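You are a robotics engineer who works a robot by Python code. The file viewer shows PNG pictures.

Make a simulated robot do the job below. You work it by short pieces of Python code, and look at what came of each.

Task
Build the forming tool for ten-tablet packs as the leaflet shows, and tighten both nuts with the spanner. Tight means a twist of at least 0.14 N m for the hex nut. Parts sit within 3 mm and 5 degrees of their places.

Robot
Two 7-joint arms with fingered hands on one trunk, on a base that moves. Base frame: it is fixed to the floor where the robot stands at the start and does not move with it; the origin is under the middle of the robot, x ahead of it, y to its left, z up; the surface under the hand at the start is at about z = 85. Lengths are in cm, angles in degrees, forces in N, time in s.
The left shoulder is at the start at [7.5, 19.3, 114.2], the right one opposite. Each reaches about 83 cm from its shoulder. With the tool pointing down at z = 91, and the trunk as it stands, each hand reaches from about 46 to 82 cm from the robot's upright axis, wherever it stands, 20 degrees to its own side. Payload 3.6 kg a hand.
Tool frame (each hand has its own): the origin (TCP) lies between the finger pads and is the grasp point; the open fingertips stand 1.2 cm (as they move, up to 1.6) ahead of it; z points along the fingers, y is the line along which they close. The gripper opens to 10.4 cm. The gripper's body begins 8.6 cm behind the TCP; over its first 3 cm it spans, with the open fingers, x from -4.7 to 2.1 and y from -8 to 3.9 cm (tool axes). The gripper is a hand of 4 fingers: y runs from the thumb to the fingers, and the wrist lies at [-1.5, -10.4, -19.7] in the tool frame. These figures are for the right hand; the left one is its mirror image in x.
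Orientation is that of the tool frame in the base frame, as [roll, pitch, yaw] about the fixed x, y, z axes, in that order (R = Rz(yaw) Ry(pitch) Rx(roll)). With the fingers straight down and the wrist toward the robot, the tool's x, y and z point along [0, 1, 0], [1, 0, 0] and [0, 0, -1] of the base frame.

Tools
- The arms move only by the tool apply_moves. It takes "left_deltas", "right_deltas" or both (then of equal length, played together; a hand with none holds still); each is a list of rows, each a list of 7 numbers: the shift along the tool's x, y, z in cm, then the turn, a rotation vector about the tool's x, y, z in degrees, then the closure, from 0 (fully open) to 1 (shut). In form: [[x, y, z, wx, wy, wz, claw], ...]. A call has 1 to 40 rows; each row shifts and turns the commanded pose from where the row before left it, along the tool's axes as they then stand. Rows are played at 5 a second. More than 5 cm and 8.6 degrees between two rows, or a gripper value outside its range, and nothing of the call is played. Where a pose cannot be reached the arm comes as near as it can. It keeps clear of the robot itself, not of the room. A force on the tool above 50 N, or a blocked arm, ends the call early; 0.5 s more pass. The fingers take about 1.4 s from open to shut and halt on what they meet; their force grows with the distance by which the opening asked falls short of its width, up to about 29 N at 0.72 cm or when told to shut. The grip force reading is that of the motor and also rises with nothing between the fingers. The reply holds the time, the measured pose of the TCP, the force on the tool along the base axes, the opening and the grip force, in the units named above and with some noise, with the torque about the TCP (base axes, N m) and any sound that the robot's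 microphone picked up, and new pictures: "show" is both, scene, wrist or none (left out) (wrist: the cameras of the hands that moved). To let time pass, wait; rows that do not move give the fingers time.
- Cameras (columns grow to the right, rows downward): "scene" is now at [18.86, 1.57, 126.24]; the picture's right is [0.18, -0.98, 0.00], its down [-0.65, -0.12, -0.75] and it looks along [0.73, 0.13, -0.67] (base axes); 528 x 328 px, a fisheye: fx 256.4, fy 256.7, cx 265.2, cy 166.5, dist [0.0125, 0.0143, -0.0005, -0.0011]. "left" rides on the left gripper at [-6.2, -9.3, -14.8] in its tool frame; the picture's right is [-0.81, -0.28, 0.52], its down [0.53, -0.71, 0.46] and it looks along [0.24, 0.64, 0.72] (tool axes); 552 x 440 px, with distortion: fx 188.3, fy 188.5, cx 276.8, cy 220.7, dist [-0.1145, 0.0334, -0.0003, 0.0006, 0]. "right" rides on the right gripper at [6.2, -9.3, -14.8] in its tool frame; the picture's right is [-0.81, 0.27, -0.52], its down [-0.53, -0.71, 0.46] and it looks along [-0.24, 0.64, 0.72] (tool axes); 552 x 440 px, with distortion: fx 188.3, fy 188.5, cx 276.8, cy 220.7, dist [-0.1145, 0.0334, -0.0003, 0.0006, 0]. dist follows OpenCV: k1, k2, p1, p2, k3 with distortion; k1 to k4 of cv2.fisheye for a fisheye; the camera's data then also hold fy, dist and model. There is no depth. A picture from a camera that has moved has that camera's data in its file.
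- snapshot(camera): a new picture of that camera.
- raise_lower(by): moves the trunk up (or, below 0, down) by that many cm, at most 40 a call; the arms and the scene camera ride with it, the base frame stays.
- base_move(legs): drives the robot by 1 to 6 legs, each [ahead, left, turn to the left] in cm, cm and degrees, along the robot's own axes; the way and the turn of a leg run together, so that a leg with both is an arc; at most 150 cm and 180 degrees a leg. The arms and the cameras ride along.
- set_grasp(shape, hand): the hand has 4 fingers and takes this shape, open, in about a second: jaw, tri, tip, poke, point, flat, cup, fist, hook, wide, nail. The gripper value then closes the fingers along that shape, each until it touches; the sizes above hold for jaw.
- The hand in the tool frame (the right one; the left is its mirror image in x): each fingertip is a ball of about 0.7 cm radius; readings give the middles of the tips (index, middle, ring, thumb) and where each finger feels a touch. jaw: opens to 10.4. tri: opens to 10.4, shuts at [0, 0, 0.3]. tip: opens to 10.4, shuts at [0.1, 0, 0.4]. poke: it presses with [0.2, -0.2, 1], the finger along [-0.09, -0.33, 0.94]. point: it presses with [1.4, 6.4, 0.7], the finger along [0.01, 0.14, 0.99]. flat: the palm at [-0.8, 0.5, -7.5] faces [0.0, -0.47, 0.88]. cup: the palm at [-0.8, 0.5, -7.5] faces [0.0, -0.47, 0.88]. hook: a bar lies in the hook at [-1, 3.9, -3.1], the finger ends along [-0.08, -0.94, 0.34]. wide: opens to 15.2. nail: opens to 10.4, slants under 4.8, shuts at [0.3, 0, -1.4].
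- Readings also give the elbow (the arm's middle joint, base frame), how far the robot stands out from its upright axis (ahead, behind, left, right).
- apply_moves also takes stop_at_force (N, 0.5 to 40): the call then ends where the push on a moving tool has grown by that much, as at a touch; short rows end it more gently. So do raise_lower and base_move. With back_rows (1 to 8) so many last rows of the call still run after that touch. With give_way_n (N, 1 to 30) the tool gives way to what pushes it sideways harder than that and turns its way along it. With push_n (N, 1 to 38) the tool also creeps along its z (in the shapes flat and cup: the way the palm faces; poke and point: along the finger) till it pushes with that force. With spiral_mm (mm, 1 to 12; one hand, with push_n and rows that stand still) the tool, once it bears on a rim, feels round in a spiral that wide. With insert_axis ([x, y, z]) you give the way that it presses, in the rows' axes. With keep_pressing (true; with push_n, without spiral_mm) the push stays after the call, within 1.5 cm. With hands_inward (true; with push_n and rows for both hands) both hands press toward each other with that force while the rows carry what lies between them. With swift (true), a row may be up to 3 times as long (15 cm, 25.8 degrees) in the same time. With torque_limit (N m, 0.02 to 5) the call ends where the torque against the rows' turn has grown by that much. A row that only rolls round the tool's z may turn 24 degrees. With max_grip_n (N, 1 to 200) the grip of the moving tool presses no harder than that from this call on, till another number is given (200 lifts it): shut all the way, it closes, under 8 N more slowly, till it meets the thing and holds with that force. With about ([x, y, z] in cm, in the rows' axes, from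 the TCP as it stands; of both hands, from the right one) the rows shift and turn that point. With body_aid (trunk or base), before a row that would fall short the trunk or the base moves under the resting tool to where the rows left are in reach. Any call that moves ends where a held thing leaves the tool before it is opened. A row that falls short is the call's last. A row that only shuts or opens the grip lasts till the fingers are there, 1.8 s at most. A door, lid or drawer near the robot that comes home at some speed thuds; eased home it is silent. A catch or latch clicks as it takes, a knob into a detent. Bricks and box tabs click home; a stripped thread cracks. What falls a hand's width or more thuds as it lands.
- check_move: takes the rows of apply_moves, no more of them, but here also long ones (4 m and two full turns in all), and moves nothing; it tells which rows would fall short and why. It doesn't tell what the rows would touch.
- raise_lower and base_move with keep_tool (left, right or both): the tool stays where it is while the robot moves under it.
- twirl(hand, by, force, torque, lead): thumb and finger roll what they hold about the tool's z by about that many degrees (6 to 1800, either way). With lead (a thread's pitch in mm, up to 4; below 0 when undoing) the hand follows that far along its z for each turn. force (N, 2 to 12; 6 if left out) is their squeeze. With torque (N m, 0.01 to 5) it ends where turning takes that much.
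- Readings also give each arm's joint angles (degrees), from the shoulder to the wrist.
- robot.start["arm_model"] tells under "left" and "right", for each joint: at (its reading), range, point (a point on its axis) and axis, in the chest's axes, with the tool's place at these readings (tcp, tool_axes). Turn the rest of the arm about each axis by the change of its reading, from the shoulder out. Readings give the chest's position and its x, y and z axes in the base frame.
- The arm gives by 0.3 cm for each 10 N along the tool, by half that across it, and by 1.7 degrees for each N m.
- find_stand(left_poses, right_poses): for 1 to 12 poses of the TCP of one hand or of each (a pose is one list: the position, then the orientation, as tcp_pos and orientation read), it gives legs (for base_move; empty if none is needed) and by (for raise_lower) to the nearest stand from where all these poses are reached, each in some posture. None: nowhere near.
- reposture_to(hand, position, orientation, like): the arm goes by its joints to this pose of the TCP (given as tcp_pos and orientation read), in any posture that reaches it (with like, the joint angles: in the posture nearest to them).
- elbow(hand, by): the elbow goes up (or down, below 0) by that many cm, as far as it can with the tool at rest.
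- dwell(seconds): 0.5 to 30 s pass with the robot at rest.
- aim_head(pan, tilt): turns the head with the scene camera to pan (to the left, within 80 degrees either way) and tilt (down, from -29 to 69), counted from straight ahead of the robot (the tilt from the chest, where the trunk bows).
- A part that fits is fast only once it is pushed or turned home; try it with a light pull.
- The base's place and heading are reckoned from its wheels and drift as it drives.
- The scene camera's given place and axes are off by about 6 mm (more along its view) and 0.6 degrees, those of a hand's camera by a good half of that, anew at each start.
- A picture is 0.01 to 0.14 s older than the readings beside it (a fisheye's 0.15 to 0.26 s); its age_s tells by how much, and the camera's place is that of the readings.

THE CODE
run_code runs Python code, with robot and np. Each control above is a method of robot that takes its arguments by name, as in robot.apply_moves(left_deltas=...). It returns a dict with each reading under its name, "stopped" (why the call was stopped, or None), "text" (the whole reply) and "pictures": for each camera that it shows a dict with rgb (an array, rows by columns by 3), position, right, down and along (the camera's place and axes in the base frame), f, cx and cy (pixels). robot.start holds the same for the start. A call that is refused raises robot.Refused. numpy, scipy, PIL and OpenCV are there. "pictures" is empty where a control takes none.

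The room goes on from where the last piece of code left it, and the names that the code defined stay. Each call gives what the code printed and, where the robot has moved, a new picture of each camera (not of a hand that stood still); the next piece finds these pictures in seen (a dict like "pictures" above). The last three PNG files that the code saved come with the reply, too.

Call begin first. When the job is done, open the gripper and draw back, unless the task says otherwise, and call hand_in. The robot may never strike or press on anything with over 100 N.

Request:
begin()

```text
The code runs in /workdir/runs/start0.
time: 0.0
left_tcp_pos: [38.21, 27.48, 113.49]
left_orientation: [-179.9, -0.1, 90.2]
left_force: [-0.2, -0.4, 0.3]
left_ft_torque: [0.01, -0.01, 0.03]
left_opening: 10.37
left_grip_force: 0.0
left_shape: jaw
left_fingertips: [[-0.59, 5.76, 0.34], [1.07, 5.92, 0.39], [2.86, 5.97, -0.05], [0.05, -5.85, 0.2]]
left_joint angles: [100.1, 67.7, -17.6, 132.8, 87.4, -115.2, 51.9]
left_elbow: [20.12, 47.88, 112.2]
right_tcp_pos: [41.43, -6.93, 113.45]
right_orientation: [180.0, 0.0, 89.9]
right_force: [0.6, -0.4, 0.3]
right_ft_torque: [0.01, 0.0, 0.0]
right_opening: 10.32
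right_grip_force: 0.1
right_shape: jaw
right_fingertips: [[0.58, 5.79, 0.34], [-1.15, 5.86, 0.47], [-2.75, 5.91, 0.02], [-0.07, -5.85, 0.16]]
right_joint angles: [130.8, 33.5, -58.9, 127.0, -99.0, 115.2, -94.5]
right_elbow: [34.01, -34.37, 120.71]
trunk travel left (down, up): [-37.5, 16.1]
robot x, y, heading: [-0.06, 0.19, -0.1]
stands out: [49.0, 26.6, 55.5, 41.7]
chest position: [5.76, 0.01, 115.21]
chest axes: [[0.8653, 0.0, -0.5013], [0.0, 1.0, 0.0], [0.5013, 0.0, 0.8653]]
head pan, tilt: [10.3, 41.7]
at 0 s; pictures: scene, right, left
```

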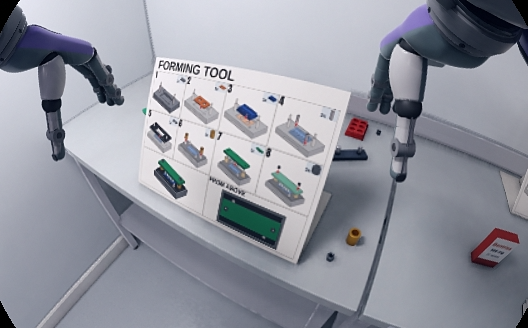

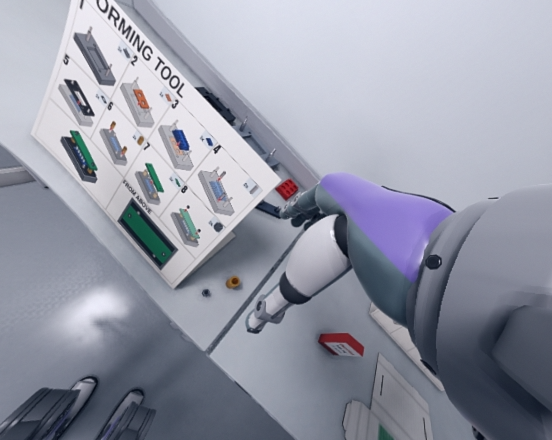

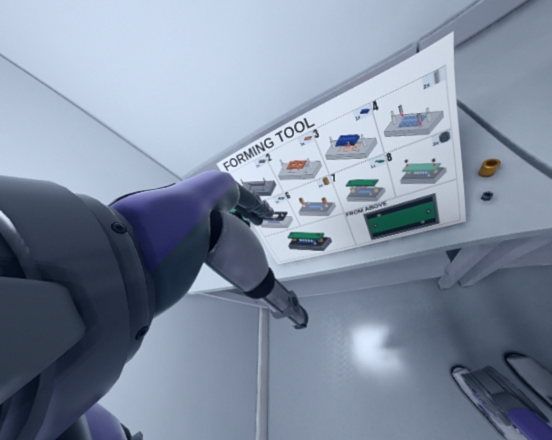

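```python
import numpy as np, cv2, os, json
from PIL import Image
print(os.getcwd(), os.listdir('.'))
s=robot.start
print(s.keys())
for k,v in s['pictures'].items():
    print(k,{a:(b if a!='rgb' else b.shape) for a,b in v.items()})
print(s['arm_model'])
def save(img,name,scale=1,crop=None):
    if isinstance(img,dict): img=img['rgb']
    img=np.asarray(img)
    if crop is not None:
        x0,y0,x1,y1=crop; img=img[y0:y1,x0:x1]
    if scale!=1: img=cv2.resize(img,None,fx=scale,fy=scale,interpolation=cv2.INTER_CUBIC)
    Image.fromarray(img).save(name)
save(s['pictures']['scene'],'a.png',4,(125,45,395,280))
save(s['pictures']['left'],'b.png',4,(210,30,520,270))
save(s['pictures']['right'],'c.png',4,(20,0,320,310))
```

```text
/workdir/runs/start0 ['now.json', '.link', '.new', '.mark', '.shown', 'printed.txt', 'pics']
dict_keys(['stopped', 'text', 'time', 'left_tcp_pos', 'left_orientation', 'left_force', 'left_ft_torque', 'left_opening', 'left_grip_force', 'left_shape', 'left_fingertips', 'left_joint angles', 'left_elbow', 'right_tcp_pos', 'right_orientation', 'right_force', 'right_ft_torque', 'right_opening', 'right_grip_force', 'right_shape', 'right_fingertips', 'right_joint angles', 'right_elbow', 'trunk travel left (down, up)', 'robot x, y, heading', 'stands out', 'chest position', 'chest axes', 'head pan, tilt', 'pictures', 'arm_model'])
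scene {'position': array([ 18.86,   1.57, 126.24]), 'right': array([ 0.1783, -0.984 ,  0.    ]), 'down': array([-0.6547, -0.1186, -0.7465]), 'along': array([ 0.7346,  0.1331, -0.6654]), 'f': 256.4, 'cx': 265.2, 'cy': 166.5, 'fy': 256.7, 'dist': array([ 0.0125,  0.0143, -0.0005, -0.0011]), 'model': 'fisheye', 'age_s': 0.178, 'rgb': (328, 528, 3)}
right {'position': array([ 32.23,  -0.7 , 128.24]), 'right': array([ 0.2754, -0.8104,  0.517 ]), 'down': array([-0.7142, -0.5326, -0.4544]), 'along': array([ 0.6436, -0.244 , -0.7254]), 'f': 188.3, 'cx': 276.8, 'cy': 220.7, 'fy': 188.5, 'dist': array([-0.1145,  0.0334, -0.0003,  0.0006,  0.    ]), 'model': 'radial', 'age_s': 0.053, 'rgb': (440, 552, 3)}
left {'position': array([ 29.04,  21.38, 128.33]), 'right': array([-0.2758, -0.81  , -0.5174]), 'down': array([-0.7132,  0.5334, -0.4548]), 'along': array([ 0.6444,  0.2436, -0.7249]), 'f': 188.3, 'cx': 276.8, 'cy': 220.7, 'fy': 188.5, 'dist': array([-0.1145,  0.0334, -0.0003,  0.0006,  0.    ]), 'model': 'radial', 'age_s': 0.024, 'rgb': (440, 552, 3)}
{'left': {'at': [100.13, 67.68, -17.65, 132.81, 87.45, -115.17, 51.92], 'range': [[-66.0, 170.0], [-23.0, 147.0], [-147.0, 147.0], [2.0, 144.0], [-164.0, 164.0], [-115.0, 115.0], [-172.0, 172.0]], 'point': [[2.0, 12.46, 0.0], [2.0, 19.26, 0.0], [5.5, 27.92, 0.63], [13.98, 47.79, 4.96], [13.38, 42.97, 13.32], [9.97, 29.0, 26.62], [15.03, 29.0, 24.48]], 'axis': [[0.0, -1.0, 0.0], [-0.1759, 0.0, 0.9844], [-0.3738, -0.9251, -0.0668], [0.9212, -0.3618, -0.1433], [0.1745, 0.7132, -0.6789], [-0.3065, -0.6159, -0.7257], [-0.9211, -0.0003, 0.3893]], 'slides': [False, False, False, False, False, False, False], 'tcp': [28.89, 27.51, 14.78], 'tool_axes': [[0.0001, 1.0, 0.0011], [0.8652, -0.0007, 0.5014], [0.5014, 0.0009, -0.8652]]}, 'right': {'at':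 [130.82, 33.52, -58.93, 127.02, -99.02, 115.16, -94.46], 'range': [[-66.0, 170.0], [-23.0, 147.0], [-147.0, 147.0], [2.0, 144.0], [-164.0, 164.0], [-115.0, 115.0], [-172.0, 172.0]], 'point': [[2.0, -12.46, 0.0], [2.0, -19.26, 0.0], [7.9, -24.43, 5.1], [21.74, -34.41, 19.05], [19.9, -26.12, 23.67], [12.78, -8.44, 28.18], [17.85, -8.45, 26.04]], 'axis': [[0.0, -1.0, 0.0], [0.6537, 0.0, -0.7567], [0.6309, -0.5522, 0.545], [-0.7756, -0.4303, 0.4618], [-0.3635, 0.9026, 0.2305], [-0.388, 0.0782, -0.9183], [0.9211, -0.0007, -0.3892]], 'slides': [False, False, False, False, False, False, False], 'tcp': [31.71, -6.96, 16.35], 'tool_axes': [[0.0008, 1.0, 0.0003], [0.8652, -0.0008, 0.5014], [0.5014, -0.0002, -0.8652]]}}
at 0 s; pictures: a.png, b.png, c.png
```

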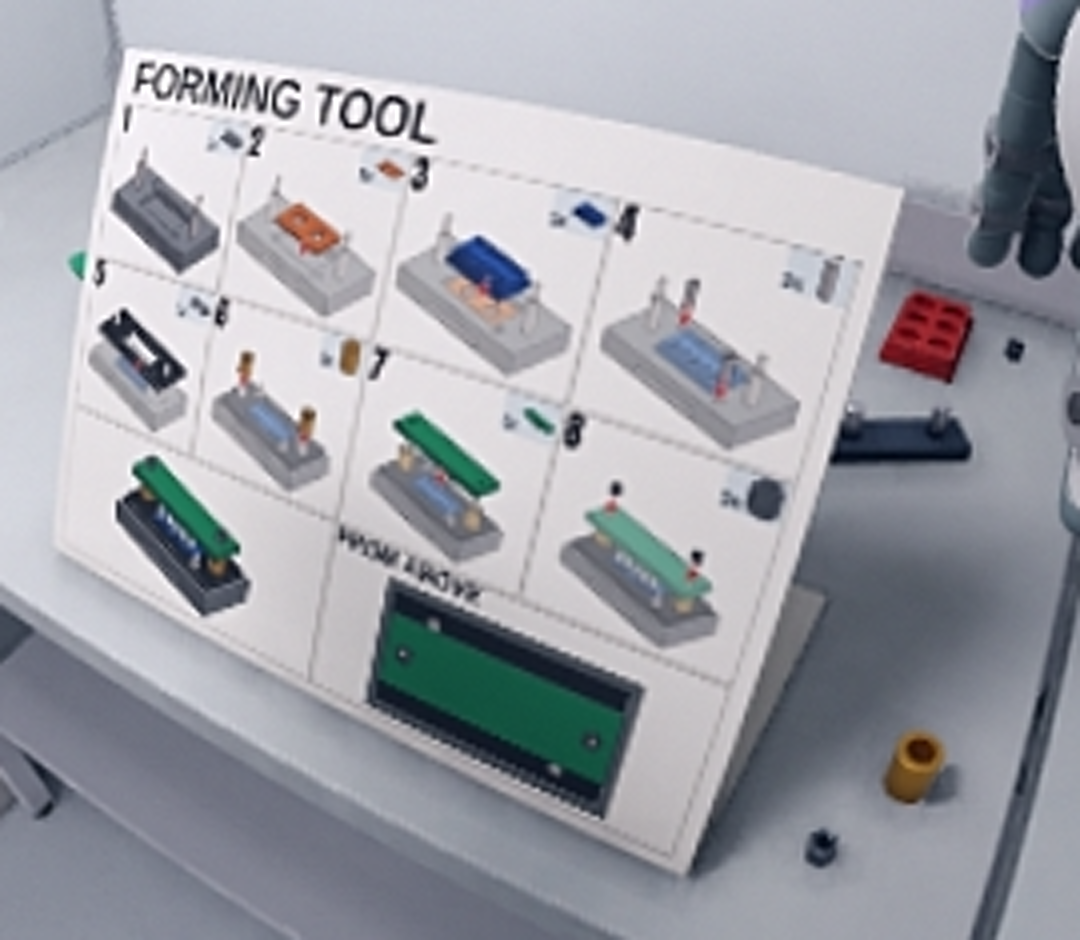

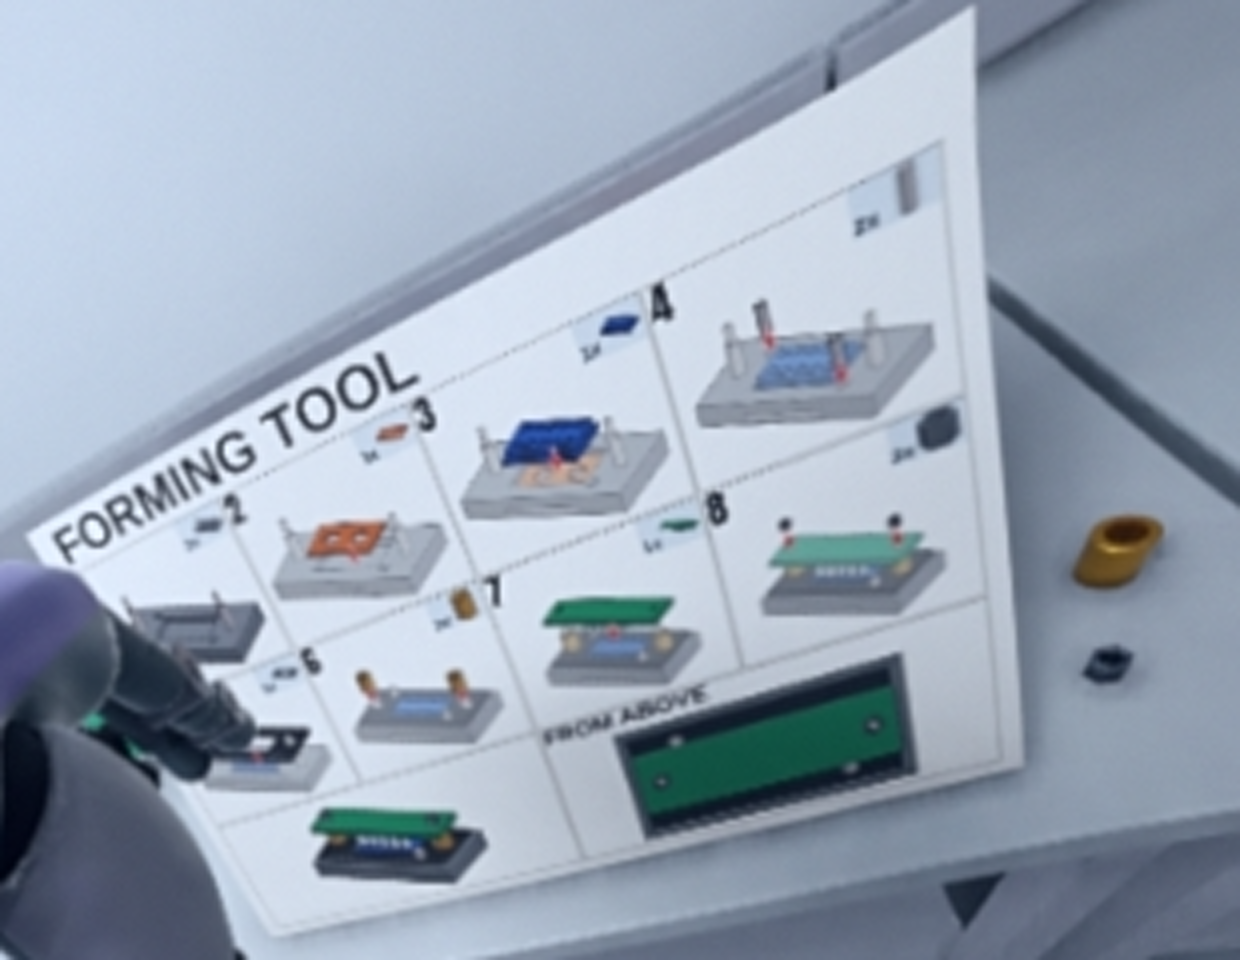

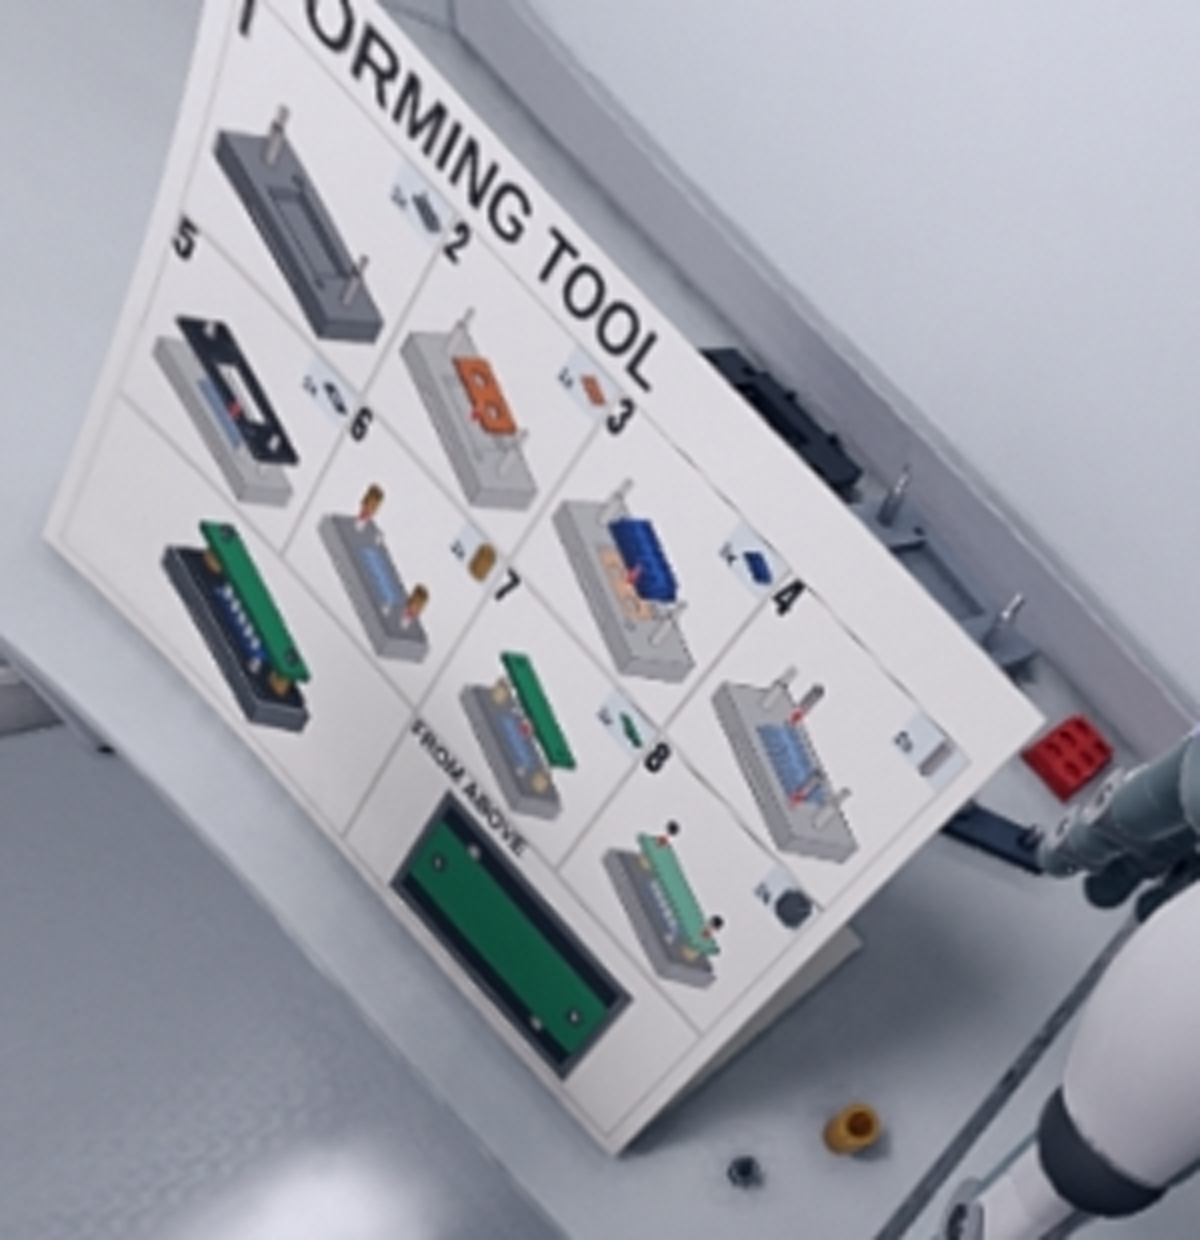

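```python
lib = r'''
import numpy as np, cv2, pickle
from PIL import Image
from scipy.spatial.transform import Rotation as Rot
np.set_printoptions(precision=2,suppress=True,linewidth=160)
def save(img,name,scale=1,crop=None,grid=0,gamma=1.0):
    if isinstance(img,dict): img=img['rgb']
    img=np.asarray(img)
    x0=y0=0
    if crop is not None:
        x0,y0,x1,y1=[int(c) for c in crop]; x0=max(x0,0); y0=max(y0,0); img=img[y0:y1,x0:x1]
    if gamma!=1: img=(255*(img/255.)**gamma).astype(np.uint8)
    h,w=img.shape[:2]
    if scale!=1: img=cv2.resize(img,None,fx=scale,fy=scale,interpolation=cv2.INTER_CUBIC)
    img=np.ascontiguousarray(img)
    if grid:
        for x in range((x0//grid+1)*grid,x0+w,grid):
            X=int((x-x0+.5)*scale); cv2.line(img,(X,0),(X,8),(255,255,0),1); cv2.putText(img,str(x),(X-12,20),0,.4,(255,0,0),1)
        for y in range((y0//grid+1)*grid,y0+h,grid):
            Y=int((y-y0+.5)*scale); cv2.line(img,(0,Y),(8,Y),(255,255,0),1); cv2.putText(img,str(y),(10,Y+4),0,.4,(255,0,0),1)
    Image.fromarray(img).save(name)
def KK(c): return np.array([[c['f'],0,c['cx']],[0,c['fy'],c['cy']],[0,0,1.]])
def CR(c): return np.stack([c['right'],c['down'],c['along']],1)
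def proj(c,P):
    P=np.asarray(P,float); sh=P.shape[:-1]
    q=(P.reshape(-1,3)-c['position'])@CR(c)
    d=c['dist']
    if c['model']=='fisheye':
        r=np.hypot(q[:,0],q[:,1])+1e-12; th=np.arctan2(r,q[:,2])
        td=th*(1+d[0]*th**2+d[1]*th**4+d[2]*th**6+d[3]*th**8)
        x=q[:,0]/r*td; y=q[:,1]/r*td
    else:
        zz=np.maximum(q[:,2],1e-3)
        a=q[:,0]/zz; b=q[:,1]/zz; r2=a*a+b*b
        k=1+d[0]*r2+d[1]*r2**2+d[4]*r2**3
        x=a*k+2*d[2]*a*b+d[3]*(r2+2*a*a); y=b*k+d[2]*(r2+2*b*b)+2*d[3]*a*b
    return np.stack([c['f']*x+c['cx'],c['fy']*y+c['cy']],-1).reshape(sh+(2,))
def ray(c,uv):
    uv=np.asarray(uv,float); sh=uv.shape[:-1]; uv=uv.reshape(-1,2)
    x=(uv[:,0]-c['cx'])/c['f']; y=(uv[:,1]-c['cy'])/c['fy']; d=c['dist']
    if c['model']=='fisheye':
        td=np.hypot(x,y)+1e-12; th=td.copy()
        for i in range(30): th=td/(1+d[0]*th**2+d[1]*th**4+d[2]*th**6+d[3]*th**8)
        q=np.stack([x/td*np.sin(th),y/td*np.sin(th),np.cos(th)],1)
    else:
        a,b=x.copy(),y.copy()
        for i in range(80):
            r2=a*a+b*b; k=1+d[0]*r2+d[1]*r2**2+d[4]*r2**3
            a,b=0.5*a+0.5*(x-2*d[2]*a*b-d[3]*(r2+2*a*a))/k,0.5*b+0.5*(y-d[2]*(r2+2*b*b)-2*d[3]*a*b)/k
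        q=np.stack([a,b,np.ones_like(a)],1); q/=np.linalg.norm(q,axis=1)[:,None]
    return (q@CR(c).T).reshape(sh+(3,))
def onz(c,uv,z):
    r=ray(c,uv); t=(z-c['position'][2])/r[...,2]
    return c['position']+r*t[...,None]
def tri(obs):
    A=np.zeros((3,3)); b=np.zeros(3)
    for c,uv in obs:
        r=ray(c,uv); M=np.eye(3)-np.outer(r,r); A+=M; b+=M@c['position']
    P=np.linalg.solve(A,b)
    return P,[float(np.round(np.linalg.norm(proj(c,P)-np.asarray(uv)),1)) for c,uv in obs]
def warp(c,O,U,V,w,h,ppc):
    X,Y=np.meshgrid((np.arange(int(w*ppc))+.5)/ppc,(np.arange(int(h*ppc))+.5)/ppc)
    P=np.asarray(O,float)+X[...,None]*np.asarray(U,float)+Y[...,None]*np.asarray(V,float)
    uv=proj(c,P).astype(np.float32)
    return cv2.remap(c['rgb'],uv[...,0],uv[...,1],cv2.INTER_CUBIC)
def top(c,xr,yr,z,ppc,name=None,step=2,gamma=1.0,marks=()):
    # picture: up=+x, right=-y
    img=warp(c,[xr[1],yr[1],z],[0,-1,0],[-1,0,0],yr[1]-yr[0],xr[1]-xr[0],ppc)
    if gamma!=1: img=(255*(img/255.)**gamma).astype(np.uint8)
    img=np.ascontiguousarray(img)
    if step:
        for x in np.arange(np.ceil(xr[0]/step)*step,xr[1],step):
            Y=int((xr[1]-x)*ppc); cv2.line(img,(0,Y),(8,Y),(255,255,0),1); cv2.putText(img,'%g'%x,(10,Y+4),0,.4,(255,0,0),1)
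            for y in np.arange(np.ceil(yr[0]/step)*step,yr[1],step):
                X=int((yr[1]-y)*ppc); cv2.circle(img,(X,Y),1,(255,0,255),-1)
        for y in np.arange(np.ceil(yr[0]/step)*step,yr[1],step):
            X=int((yr[1]-y)*ppc); cv2.line(img,(X,0),(X,8),(255,255,0),1); cv2.putText(img,'%g'%y,(X-8,20),0,.4,(255,0,0),1)
    for m in marks:
        cv2.drawMarker(img,(int((yr[1]-m[1])*ppc),int((xr[1]-m[0])*ppc)),(0,255,0),cv2.MARKER_CROSS,12,1)
    if name: Image.fromarray(img).save(name)
    return img
def RM(o): return Rot.from_euler('xyz',o,degrees=True).as_matrix()
def EU(R): return Rot.from_matrix(R).as_euler('xyz',degrees=True)
'''
open('lib.py','w').write(lib); exec(lib)
S,L,Rr=[s['pictures'][k] for k in('scene','left','right')]
S0,L0,R0=S,L,Rr
def p4(o,x,y): return (o[0]+x/4-.5,o[1]+y/4-.5)
oS,oL,oR=(125,45),(210,30),(20,0)
for n,a,b,c in [('TR',(903,188),(973,6),(1046,718)),('BR',(688,876),(1024,766),(618,1157)),('BL',(55,550),(275,937),(44,537)),('TL',(125,48),(25,535),None),('nut',(822,845),(1108,662),(743,1170)),('spacer',(919,748),(1128,532),(860,1122)),('red',(930,330),None,(1072,755)),('foot',(828,595),None,(862,943))]:
    obs=[(cam,p4(o,*q)) for cam,o,q in((S,oS,a),(L,oL,b),(Rr,oR,c)) if q]
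    print(n,*tri(obs))
```

```text
TR [ 54.69  -4.79 111.15] [2.4, 3.9, 0.7]
BR [40.14 -0.09 85.18] [0.6, 1.3, 1.0]
BL [53.45 39.92 85.24] [2.3, 1.1, 5.3]
TL [ 69.06  36.   110.82] [1.4, 1.5]
nut [42.25 -5.92 85.8 ] [0.9, 1.9, 1.1]
spacer [ 46.58 -10.05  88.08] [1.0, 1.3, 0.3]
red [ 86.08 -14.46  85.84] [0.5, 0.4]
foot [58.1  -6.   85.18] [0.8, 0.7]
at 0 s; pictures: none, as the robot has not moved
```

```python
r=robot.raise_lower(by=16); print(r['text'])
V={}
for i,(p,t) in enumerate([(0,40),(-45,45),(40,45)]):
    r=robot.aim_head(pan=p,tilt=t); V[i]=r['pictures']['scene']; save(V[i],f'h{i}.png',2)
print(r['text'])
```

```text
time: 2.4
left_tcp_pos: [38.36, 27.49, 129.32]
left_orientation: [-179.9, 0.0, 90.1]
left_force: [0.8, -0.3, 1.0]
left_ft_torque: [-0.01, 0.01, 0.02]
left_opening: 10.37
left_grip_force: 0.0
left_shape: jaw
left_fingertips: [[-0.59, 5.76, 0.34], [1.07, 5.92, 0.39], [2.86, 5.97, -0.05], [0.05, -5.85, 0.2]]
left_joint angles: [80.1, 62.5, -28.7, 122.4, 75.9, -109.8, 44.7]
left_elbow: [16.16, 46.4, 128.97]
right_tcp_pos: [41.71, -6.83, 129.38]
right_orientation: [-179.8, 0.2, 89.9]
right_force: [0.6, 0.0, 0.6]
right_ft_torque: [-0.02, 0.03, 0.02]
right_opening: 10.37
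right_grip_force: 0.1
right_shape: jaw
right_fingertips: [[0.58, 5.79, 0.34], [-1.15, 5.86, 0.47], [-2.75, 5.91, 0.02], [-0.07, -5.85, 0.16]]
right_joint angles: [109.7, 34.6, -68.5, 115.3, -105.8, 104.6, -105.2]
right_elbow: [27.04, -34.93, 137.75]
trunk travel left (down, up): [-53.5, 0.1]
robot x, y, heading: [-0.05, 0.19, -0.1]
stands out: [49.2, 26.0, 54.1, 41.7]
chest position: [-1.46, -0.04, 131.33]
chest axes: [[0.9914, 0.0, -0.1306], [0.0, 1.0, -0.0001], [0.1306, 0.0001, 0.9914]]
head pan, tilt: [10.3, 41.7]
time: 7.0
left_tcp_pos: [38.27, 27.55, 129.35]
left_orientation: [-179.9, 0.0, 90.1]
left_force: [0.4, -1.0, -0.3]
left_ft_torque: [-0.05, 0.0, 0.0]
left_opening: 10.37
left_grip_force: 0.0
left_shape: jaw
left_fingertips: [[-0.59, 5.76, 0.34], [1.07, 5.92, 0.39], [2.86, 5.97, -0.05], [0.05, -5.85, 0.2]]
left_joint angles: [80.4, 62.3, -28.7, 122.3, 76.1, -110.1, 44.7]
left_elbow: [16.39, 46.31, 128.96]
right_tcp_pos: [41.52, -6.9, 129.46]
right_orientation: [179.8, 0.2, 90.0]
right_force: [-0.4, -0.5, 0.1]
right_ft_torque: [-0.02, 0.0, 0.01]
right_opening: 10.37
right_grip_force: 0.1
right_shape: jaw
right_fingertips: [[0.58, 5.79, 0.34], [-1.15, 5.86, 0.47], [-2.75, 5.91, 0.02], [-0.07, -5.85, 0.16]]
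right_joint angles: [109.8, 34.6, -68.4, 115.4, -105.7, 104.7, -105.2]
right_elbow: [26.82, -34.83, 138.04]
trunk travel left (down, up): [-53.5, 0.1]
robot x, y, heading: [-0.06, 0.19, -0.1]
stands out: [49.0, 26.0, 54.0, 41.7]
chest position: [-1.46, -0.01, 131.36]
chest axes: [[0.9915, 0.0, -0.1297], [0.0, 1.0, 0.0], [0.1297, 0.0, 0.9915]]
head pan, tilt: [40.1, 45.1]
at 7 s; pictures: scene, right, left, h0.png, h1.png, h2.png
```

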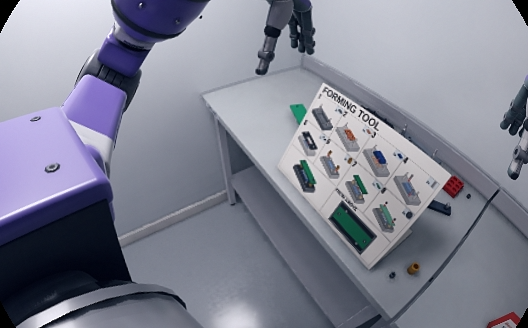

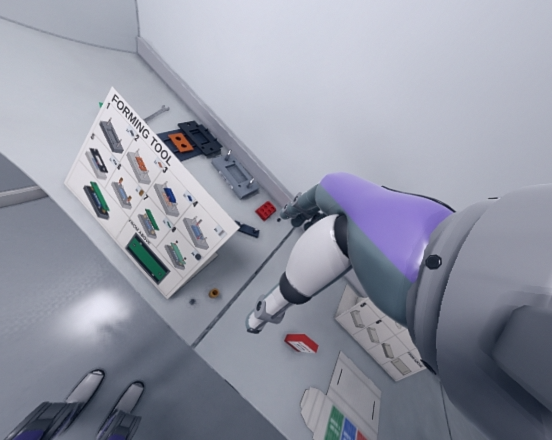

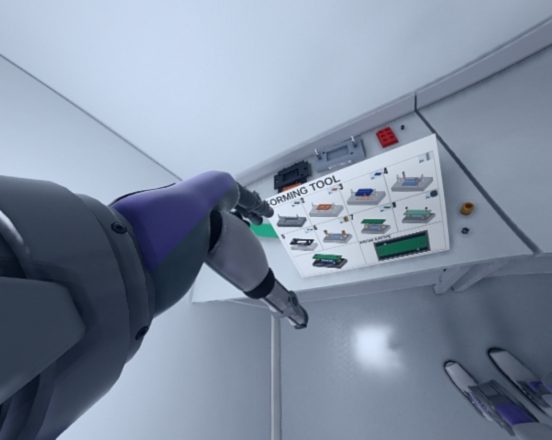

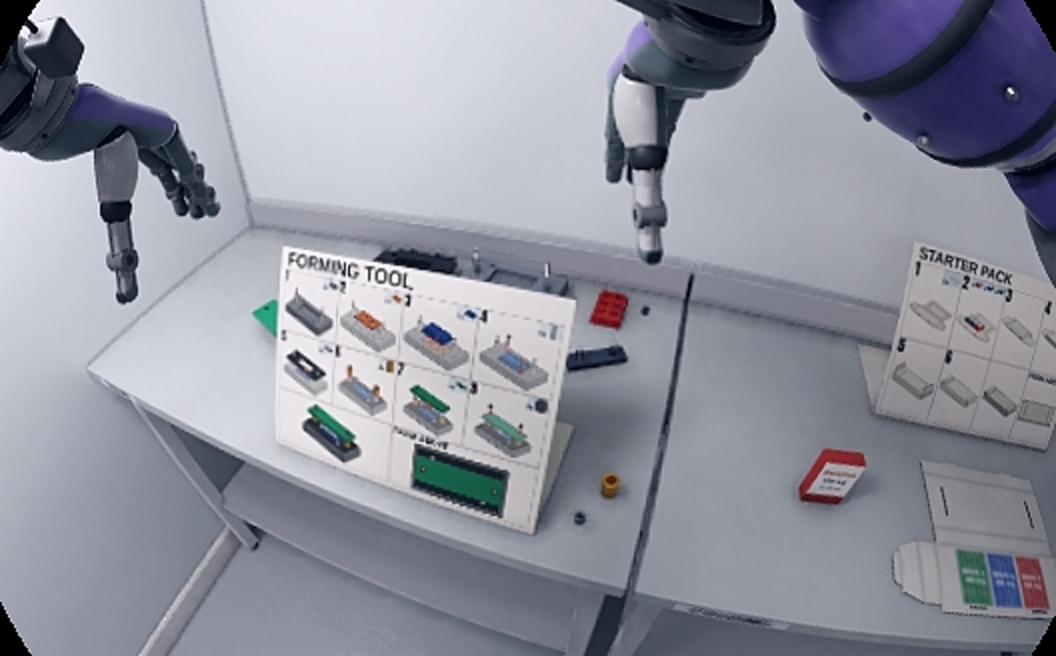

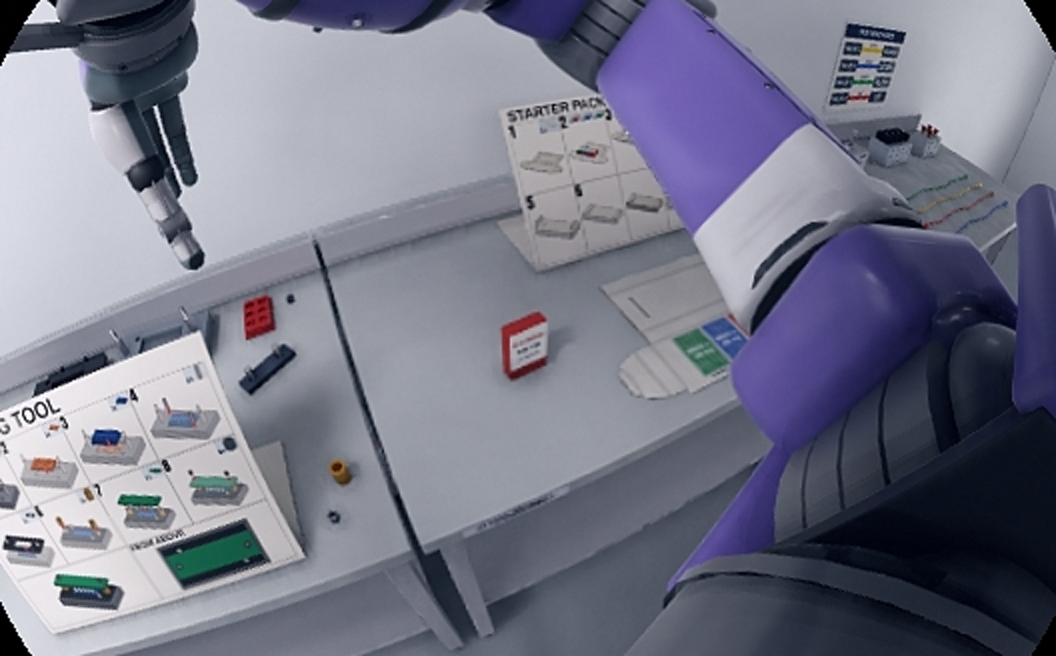

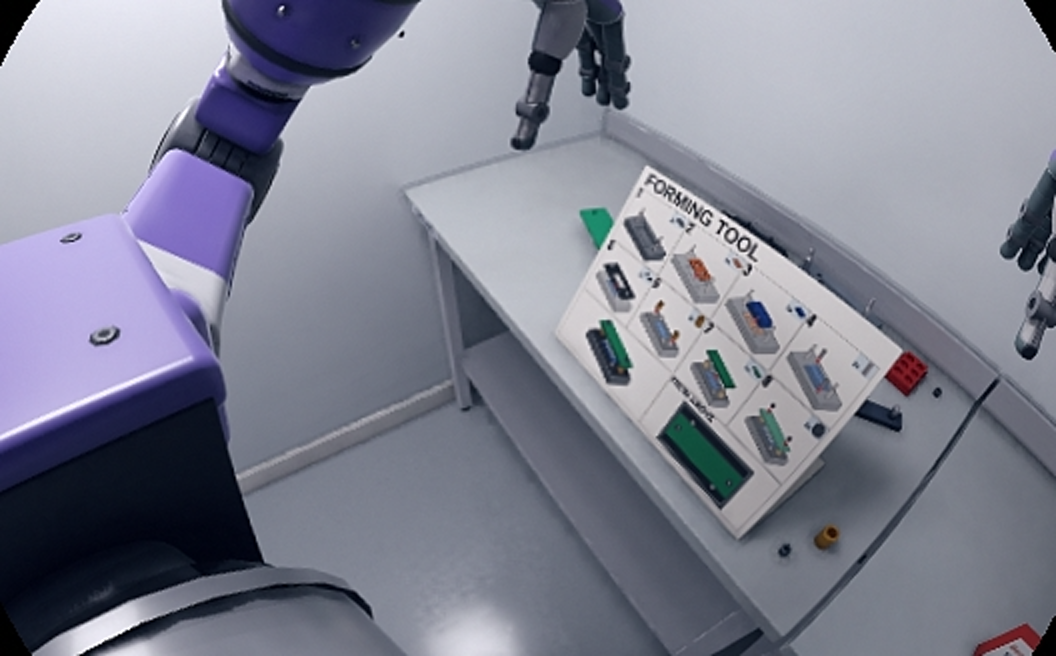

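```python
top(V[0],(10,130),(-60,100),85,7,'a.png',step=10)
top(seen['right'],(30,120),(-40,70),85,10,'b.png',step=10)
top(seen['left'],(30,120),(-40,70),85,10,'c.png',step=10)
V['r1']=seen['right'];V['l1']=seen['left']
```

```text
at 7 s; pictures: a.png, b.png, c.png
```

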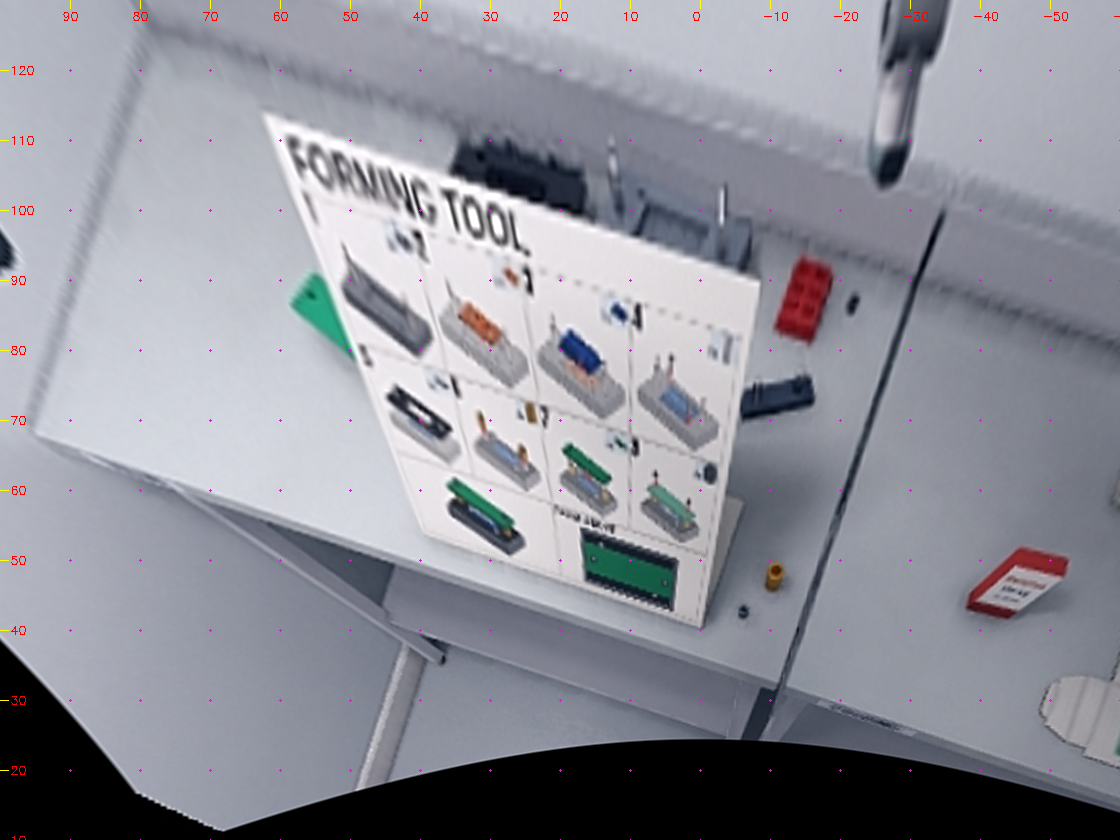

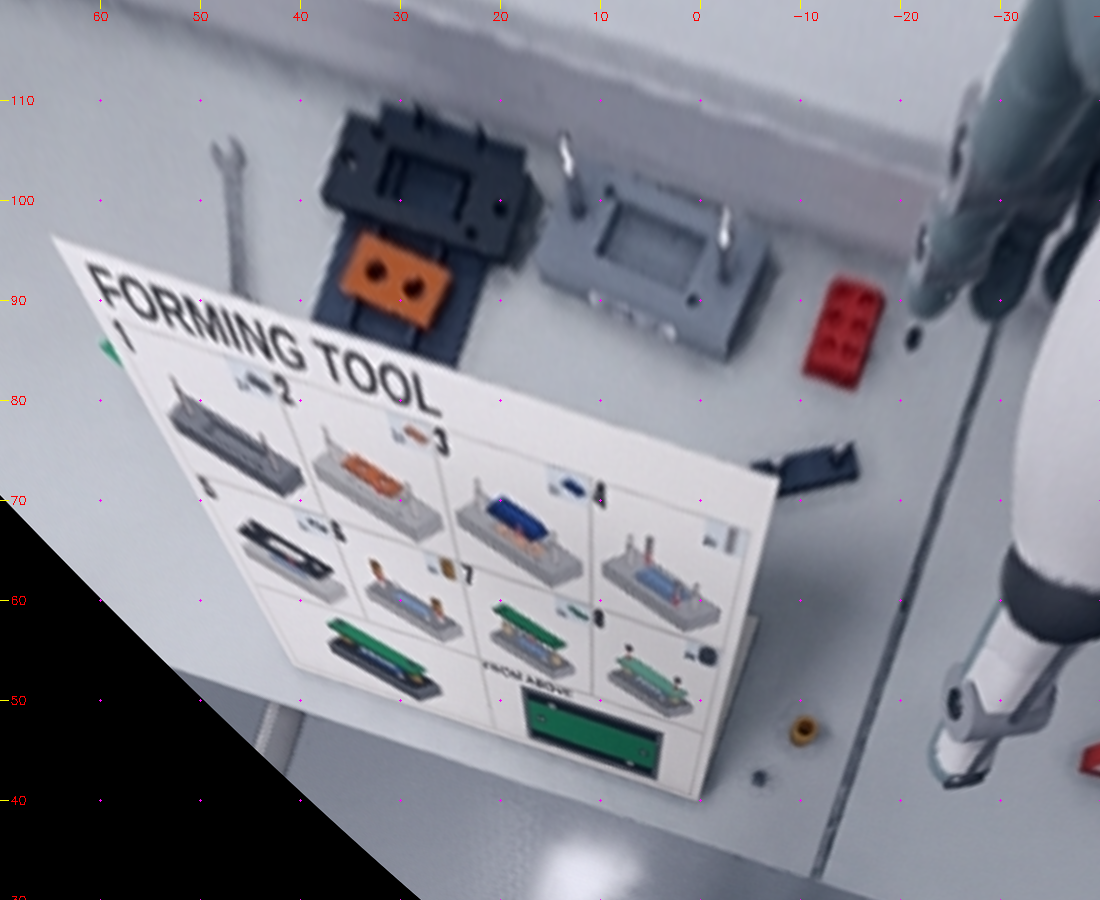

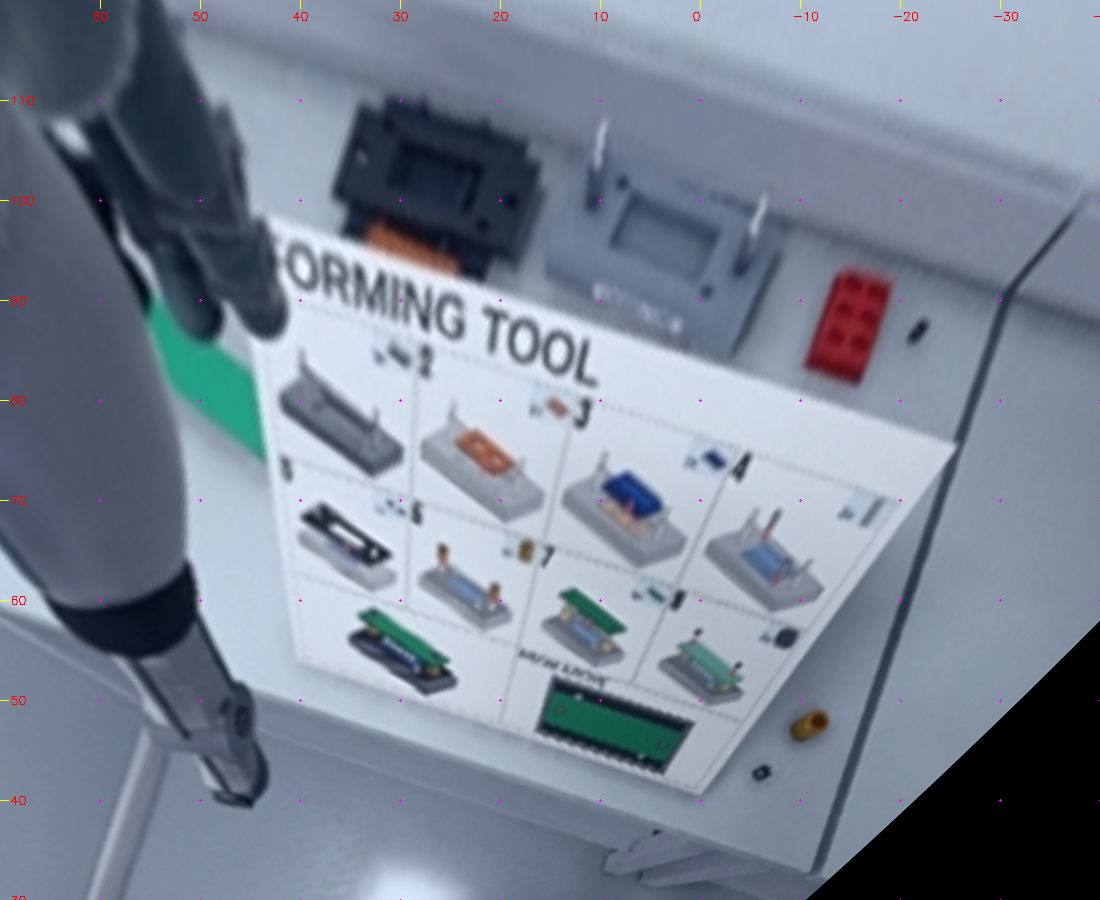

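```python
lib2 = r'''
ST={}
def upd(r):
    for k,v in r.items():
        if k not in('pictures','text'): ST[k]=v
    return r
CL={'left':0.0,'right':0.0}
def pose(h): return np.array(ST[h+'_tcp_pos'],float),RM(ST[h+'_orientation'])
def rows_between(p0,R0,p1,R1,claw,step=4.0,astep=8.0,n=None):
    d=np.asarray(p1,float)-p0; rv=Rot.from_matrix(R0.T@R1).as_rotvec(degrees=True)
    if n is None: n=max(1,int(np.ceil(max(np.linalg.norm(d)/step,np.linalg.norm(rv)/astep))))
    out=[]; R=R0.copy(); dR=Rot.from_rotvec(rv/n,degrees=True).as_matrix()
    for i in range(n):
        out.append([float(x) for x in list(R.T@d/n)+list(rv/n)+[claw]]); R=R@dR
    return out
def path_rows(h,wps,claw=None,step=4.0,astep=8.0):
    p,R=pose(h); rows=[]
    if claw is None: claw=CL[h]
    for w in wps:
        p1,R1=w
        if p1 is None: p1=p
        if R1 is None: R1=R
        rows+=rows_between(p,R,p1,R1,claw,step,astep); p,R=np.asarray(p1,float),R1
    return rows
def brief(r,h):
    print('t',r['time'],h,'p',np.array(r[h+'_tcp_pos']),'o',r[h+'_orientation'],'F',r[h+'_force'],'T',r[h+'_ft_torque'],'op',r[h+'_opening'],'gf',r[h+'_grip_force'],'el',r[h+'_elbow'],'STOP:' if r['stopped'] else '',r['stopped'] or '')
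    for l in r['text'].split('\n'):
        k=l.split(':')[0]
        if not any(k.endswith(e) for e in('time','tcp_pos','orientation','_force','ft_torque','opening','_shape','fingertips','joint angles','_elbow','(down, up)','heading','stands out','chest position','chest axes','pan, tilt')) and l.strip(): print('   |',l)
def am(h,rows,quiet=False,**kw):
    r=upd(robot.apply_moves(**{h+'_deltas':[[float(x) for x in q] for q in rows]},**kw)); CL[h]=rows[-1][6]
    if not quiet or r['stopped']: brief(r,h)
    return r
def go(h,p=None,R=None,claw=None,step=4.0,astep=8.0,via=(),quiet=False,**kw):
    rows=path_rows(h,list(via)+[(p,R)],claw,step,astep)
    while rows:
        r=am(h,rows[:40],quiet,**kw); rows=rows[40:]
        if r['stopped']: break
    return r
def chk(h,p=None,R=None,via=()):
    r=robot.check_move(**{h+'_deltas':path_rows(h,list(via)+[(p,R)],step=8,astep=16)}); print(r['text']); return r
def snap(c):
    r=robot.snapshot(camera=c); return r['pictures'][c]
def Rz(a): return Rot.from_euler('z',a,degrees=True).as_matrix()
def Rx(a): return Rot.from_euler('x',a,degrees=True).as_matrix()
def Ry(a): return Rot.from_euler('y',a,degrees=True).as_matrix()
RD=np.array([[0,1,0],[1,0,0],[0,0,-1.]])
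def down(yaw=0,tilt=0,roll=0):
    # yaw: heading of tool y; tilt>0: fingers point forward (along the heading)
    return Rz(yaw)@Ry(-tilt)@Rx(roll)@RD
AMD=robot.start['arm_model']
def fk(h,q,cp=None,cA=None):
    m=AMD[h]; R=np.eye(3); t=np.zeros(3); pts=[]; axs=[]
    for i in range(7):
        p=np.array(m['point'][i]); a=np.array(m['axis'][i]); a=a/np.linalg.norm(a)
        pts.append(R@p+t); axs.append(R@a)
        Ri=Rot.from_rotvec(a*np.radians(q[i]-m['at'][i])).as_matrix()
        t=R@(p-Ri@p)+t; R=R@Ri
    P=R@np.array(m['tcp'])+t; RT=R@np.array(m['tool_axes']).T
    if cp is None: cp=np.array(ST['chest position']); cA=np.array(ST['chest axes']).T
    return cp+cA@P,cA@RT,np.array(pts)@cA.T+cp,np.array(axs)@cA.T
TO=np.array([32.5,-11.5,0]); TA=-18.4
def T2B(u,v,z=85): return TO+Rz(TA)@np.array([u,v,z],float)
def B2T(p): return (np.asarray(p,float)-TO)@Rz(TA)
'''
open('lib2.py','w').write(lib2); exec(lib2)
r=upd(robot.dwell(seconds=0.5))
for h in('left','right'):
    P,RT,pts,axs=fk(h,ST[h+'_joint angles']); print(P,pose(h)[0],EU(RT)); print(pts); print(ST[h+'_elbow'])
    print('wrist in tool',(pts-P)@RT)
print(robot.find_stand(right_poses=[[93.5,4.5,91,180,0,90-18.4]]))
print(robot.find_stand(left_poses=[[93.5,4.5,91,180,0,90-18.4]]))
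```

```text
[ 38.21  27.46 129.46] [ 38.27  27.55 129.35] [179.97  -0.    89.78]
[[  0.52  12.45 131.1 ]
 [  0.52  19.25 131.1 ]
 [  4.69  27.54 129.83]
 [ 16.32  46.23 128.93]
 [ 21.43  41.97 135.94]
 [ 27.77  29.   149.19]
 [ 31.08  28.99 144.8 ]]
[16.39, 46.31, 128.96]
wrist in tool [[-15.15 -37.62  -1.66]
 [ -8.35 -37.65  -1.66]
 [ -0.05 -33.52  -0.38]
 [ 18.68 -21.96   0.52]
 [ 14.44 -16.83  -6.49]
 [  1.5  -10.43 -19.73]
 [  1.5   -7.13 -15.34]]
[ 41.43  -6.96 129.41] [ 41.52  -6.9  129.46] [179.99   0.24  90.  ]
[[  0.52 -12.47 131.1 ]
 [  0.52 -19.27 131.1 ]
 [  8.04 -24.59 132.75]
 [ 26.88 -34.76 137.98]
 [ 30.01 -26.68 142.27]
 [ 30.98  -8.36 149.14]
 [ 34.3   -8.39 144.75]]
[26.82, -34.83, 138.04]
wrist in tool [[ -5.52 -40.9   -1.67]
 [-12.32 -40.9   -1.64]
 [-17.65 -33.38  -3.27]
 [-27.84 -14.54  -8.45]
 [-19.78 -11.42 -12.77]
 [ -1.49 -10.44 -19.73]
 [ -1.5   -7.13 -15.33]]
{'stopped': None, 'text': 'legs: [[30.0, 22.5, 0.0]]\nby: -10.0', 'legs': [[30.0, 22.5, 0.0]], 'by': -10.0, 'pictures': {}}
{'stopped': None, 'text': 'legs: [[37.5, 22.5, 0.0], [0.0, 0.0, -15.0]]\nby: -10.0', 'legs': [[37.5, 22.5, 0.0], [0.0, 0.0, -15.0]], 'by': -10.0, 'pictures': {}}
at 8 s; pictures: scene
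```

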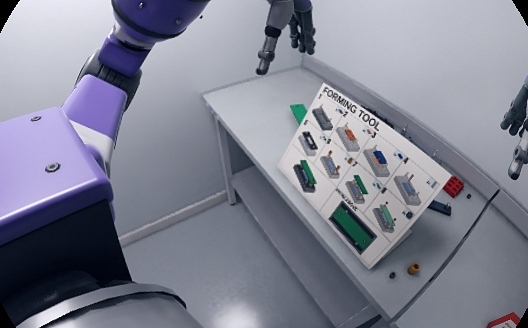

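```python
top(V['l1'],(-30,80),(-50,60),3,8,'a.png',step=10)
top(V['r1'],(-30,80),(-50,60),3,8,'b.png',step=10)
r=upd(robot.aim_head(pan=0,tilt=69)); V[3]=r['pictures']['scene']; save(V[3],'c.png',2)
```

```text
at 9 s; pictures: scene, a.png, b.png, c.png
```

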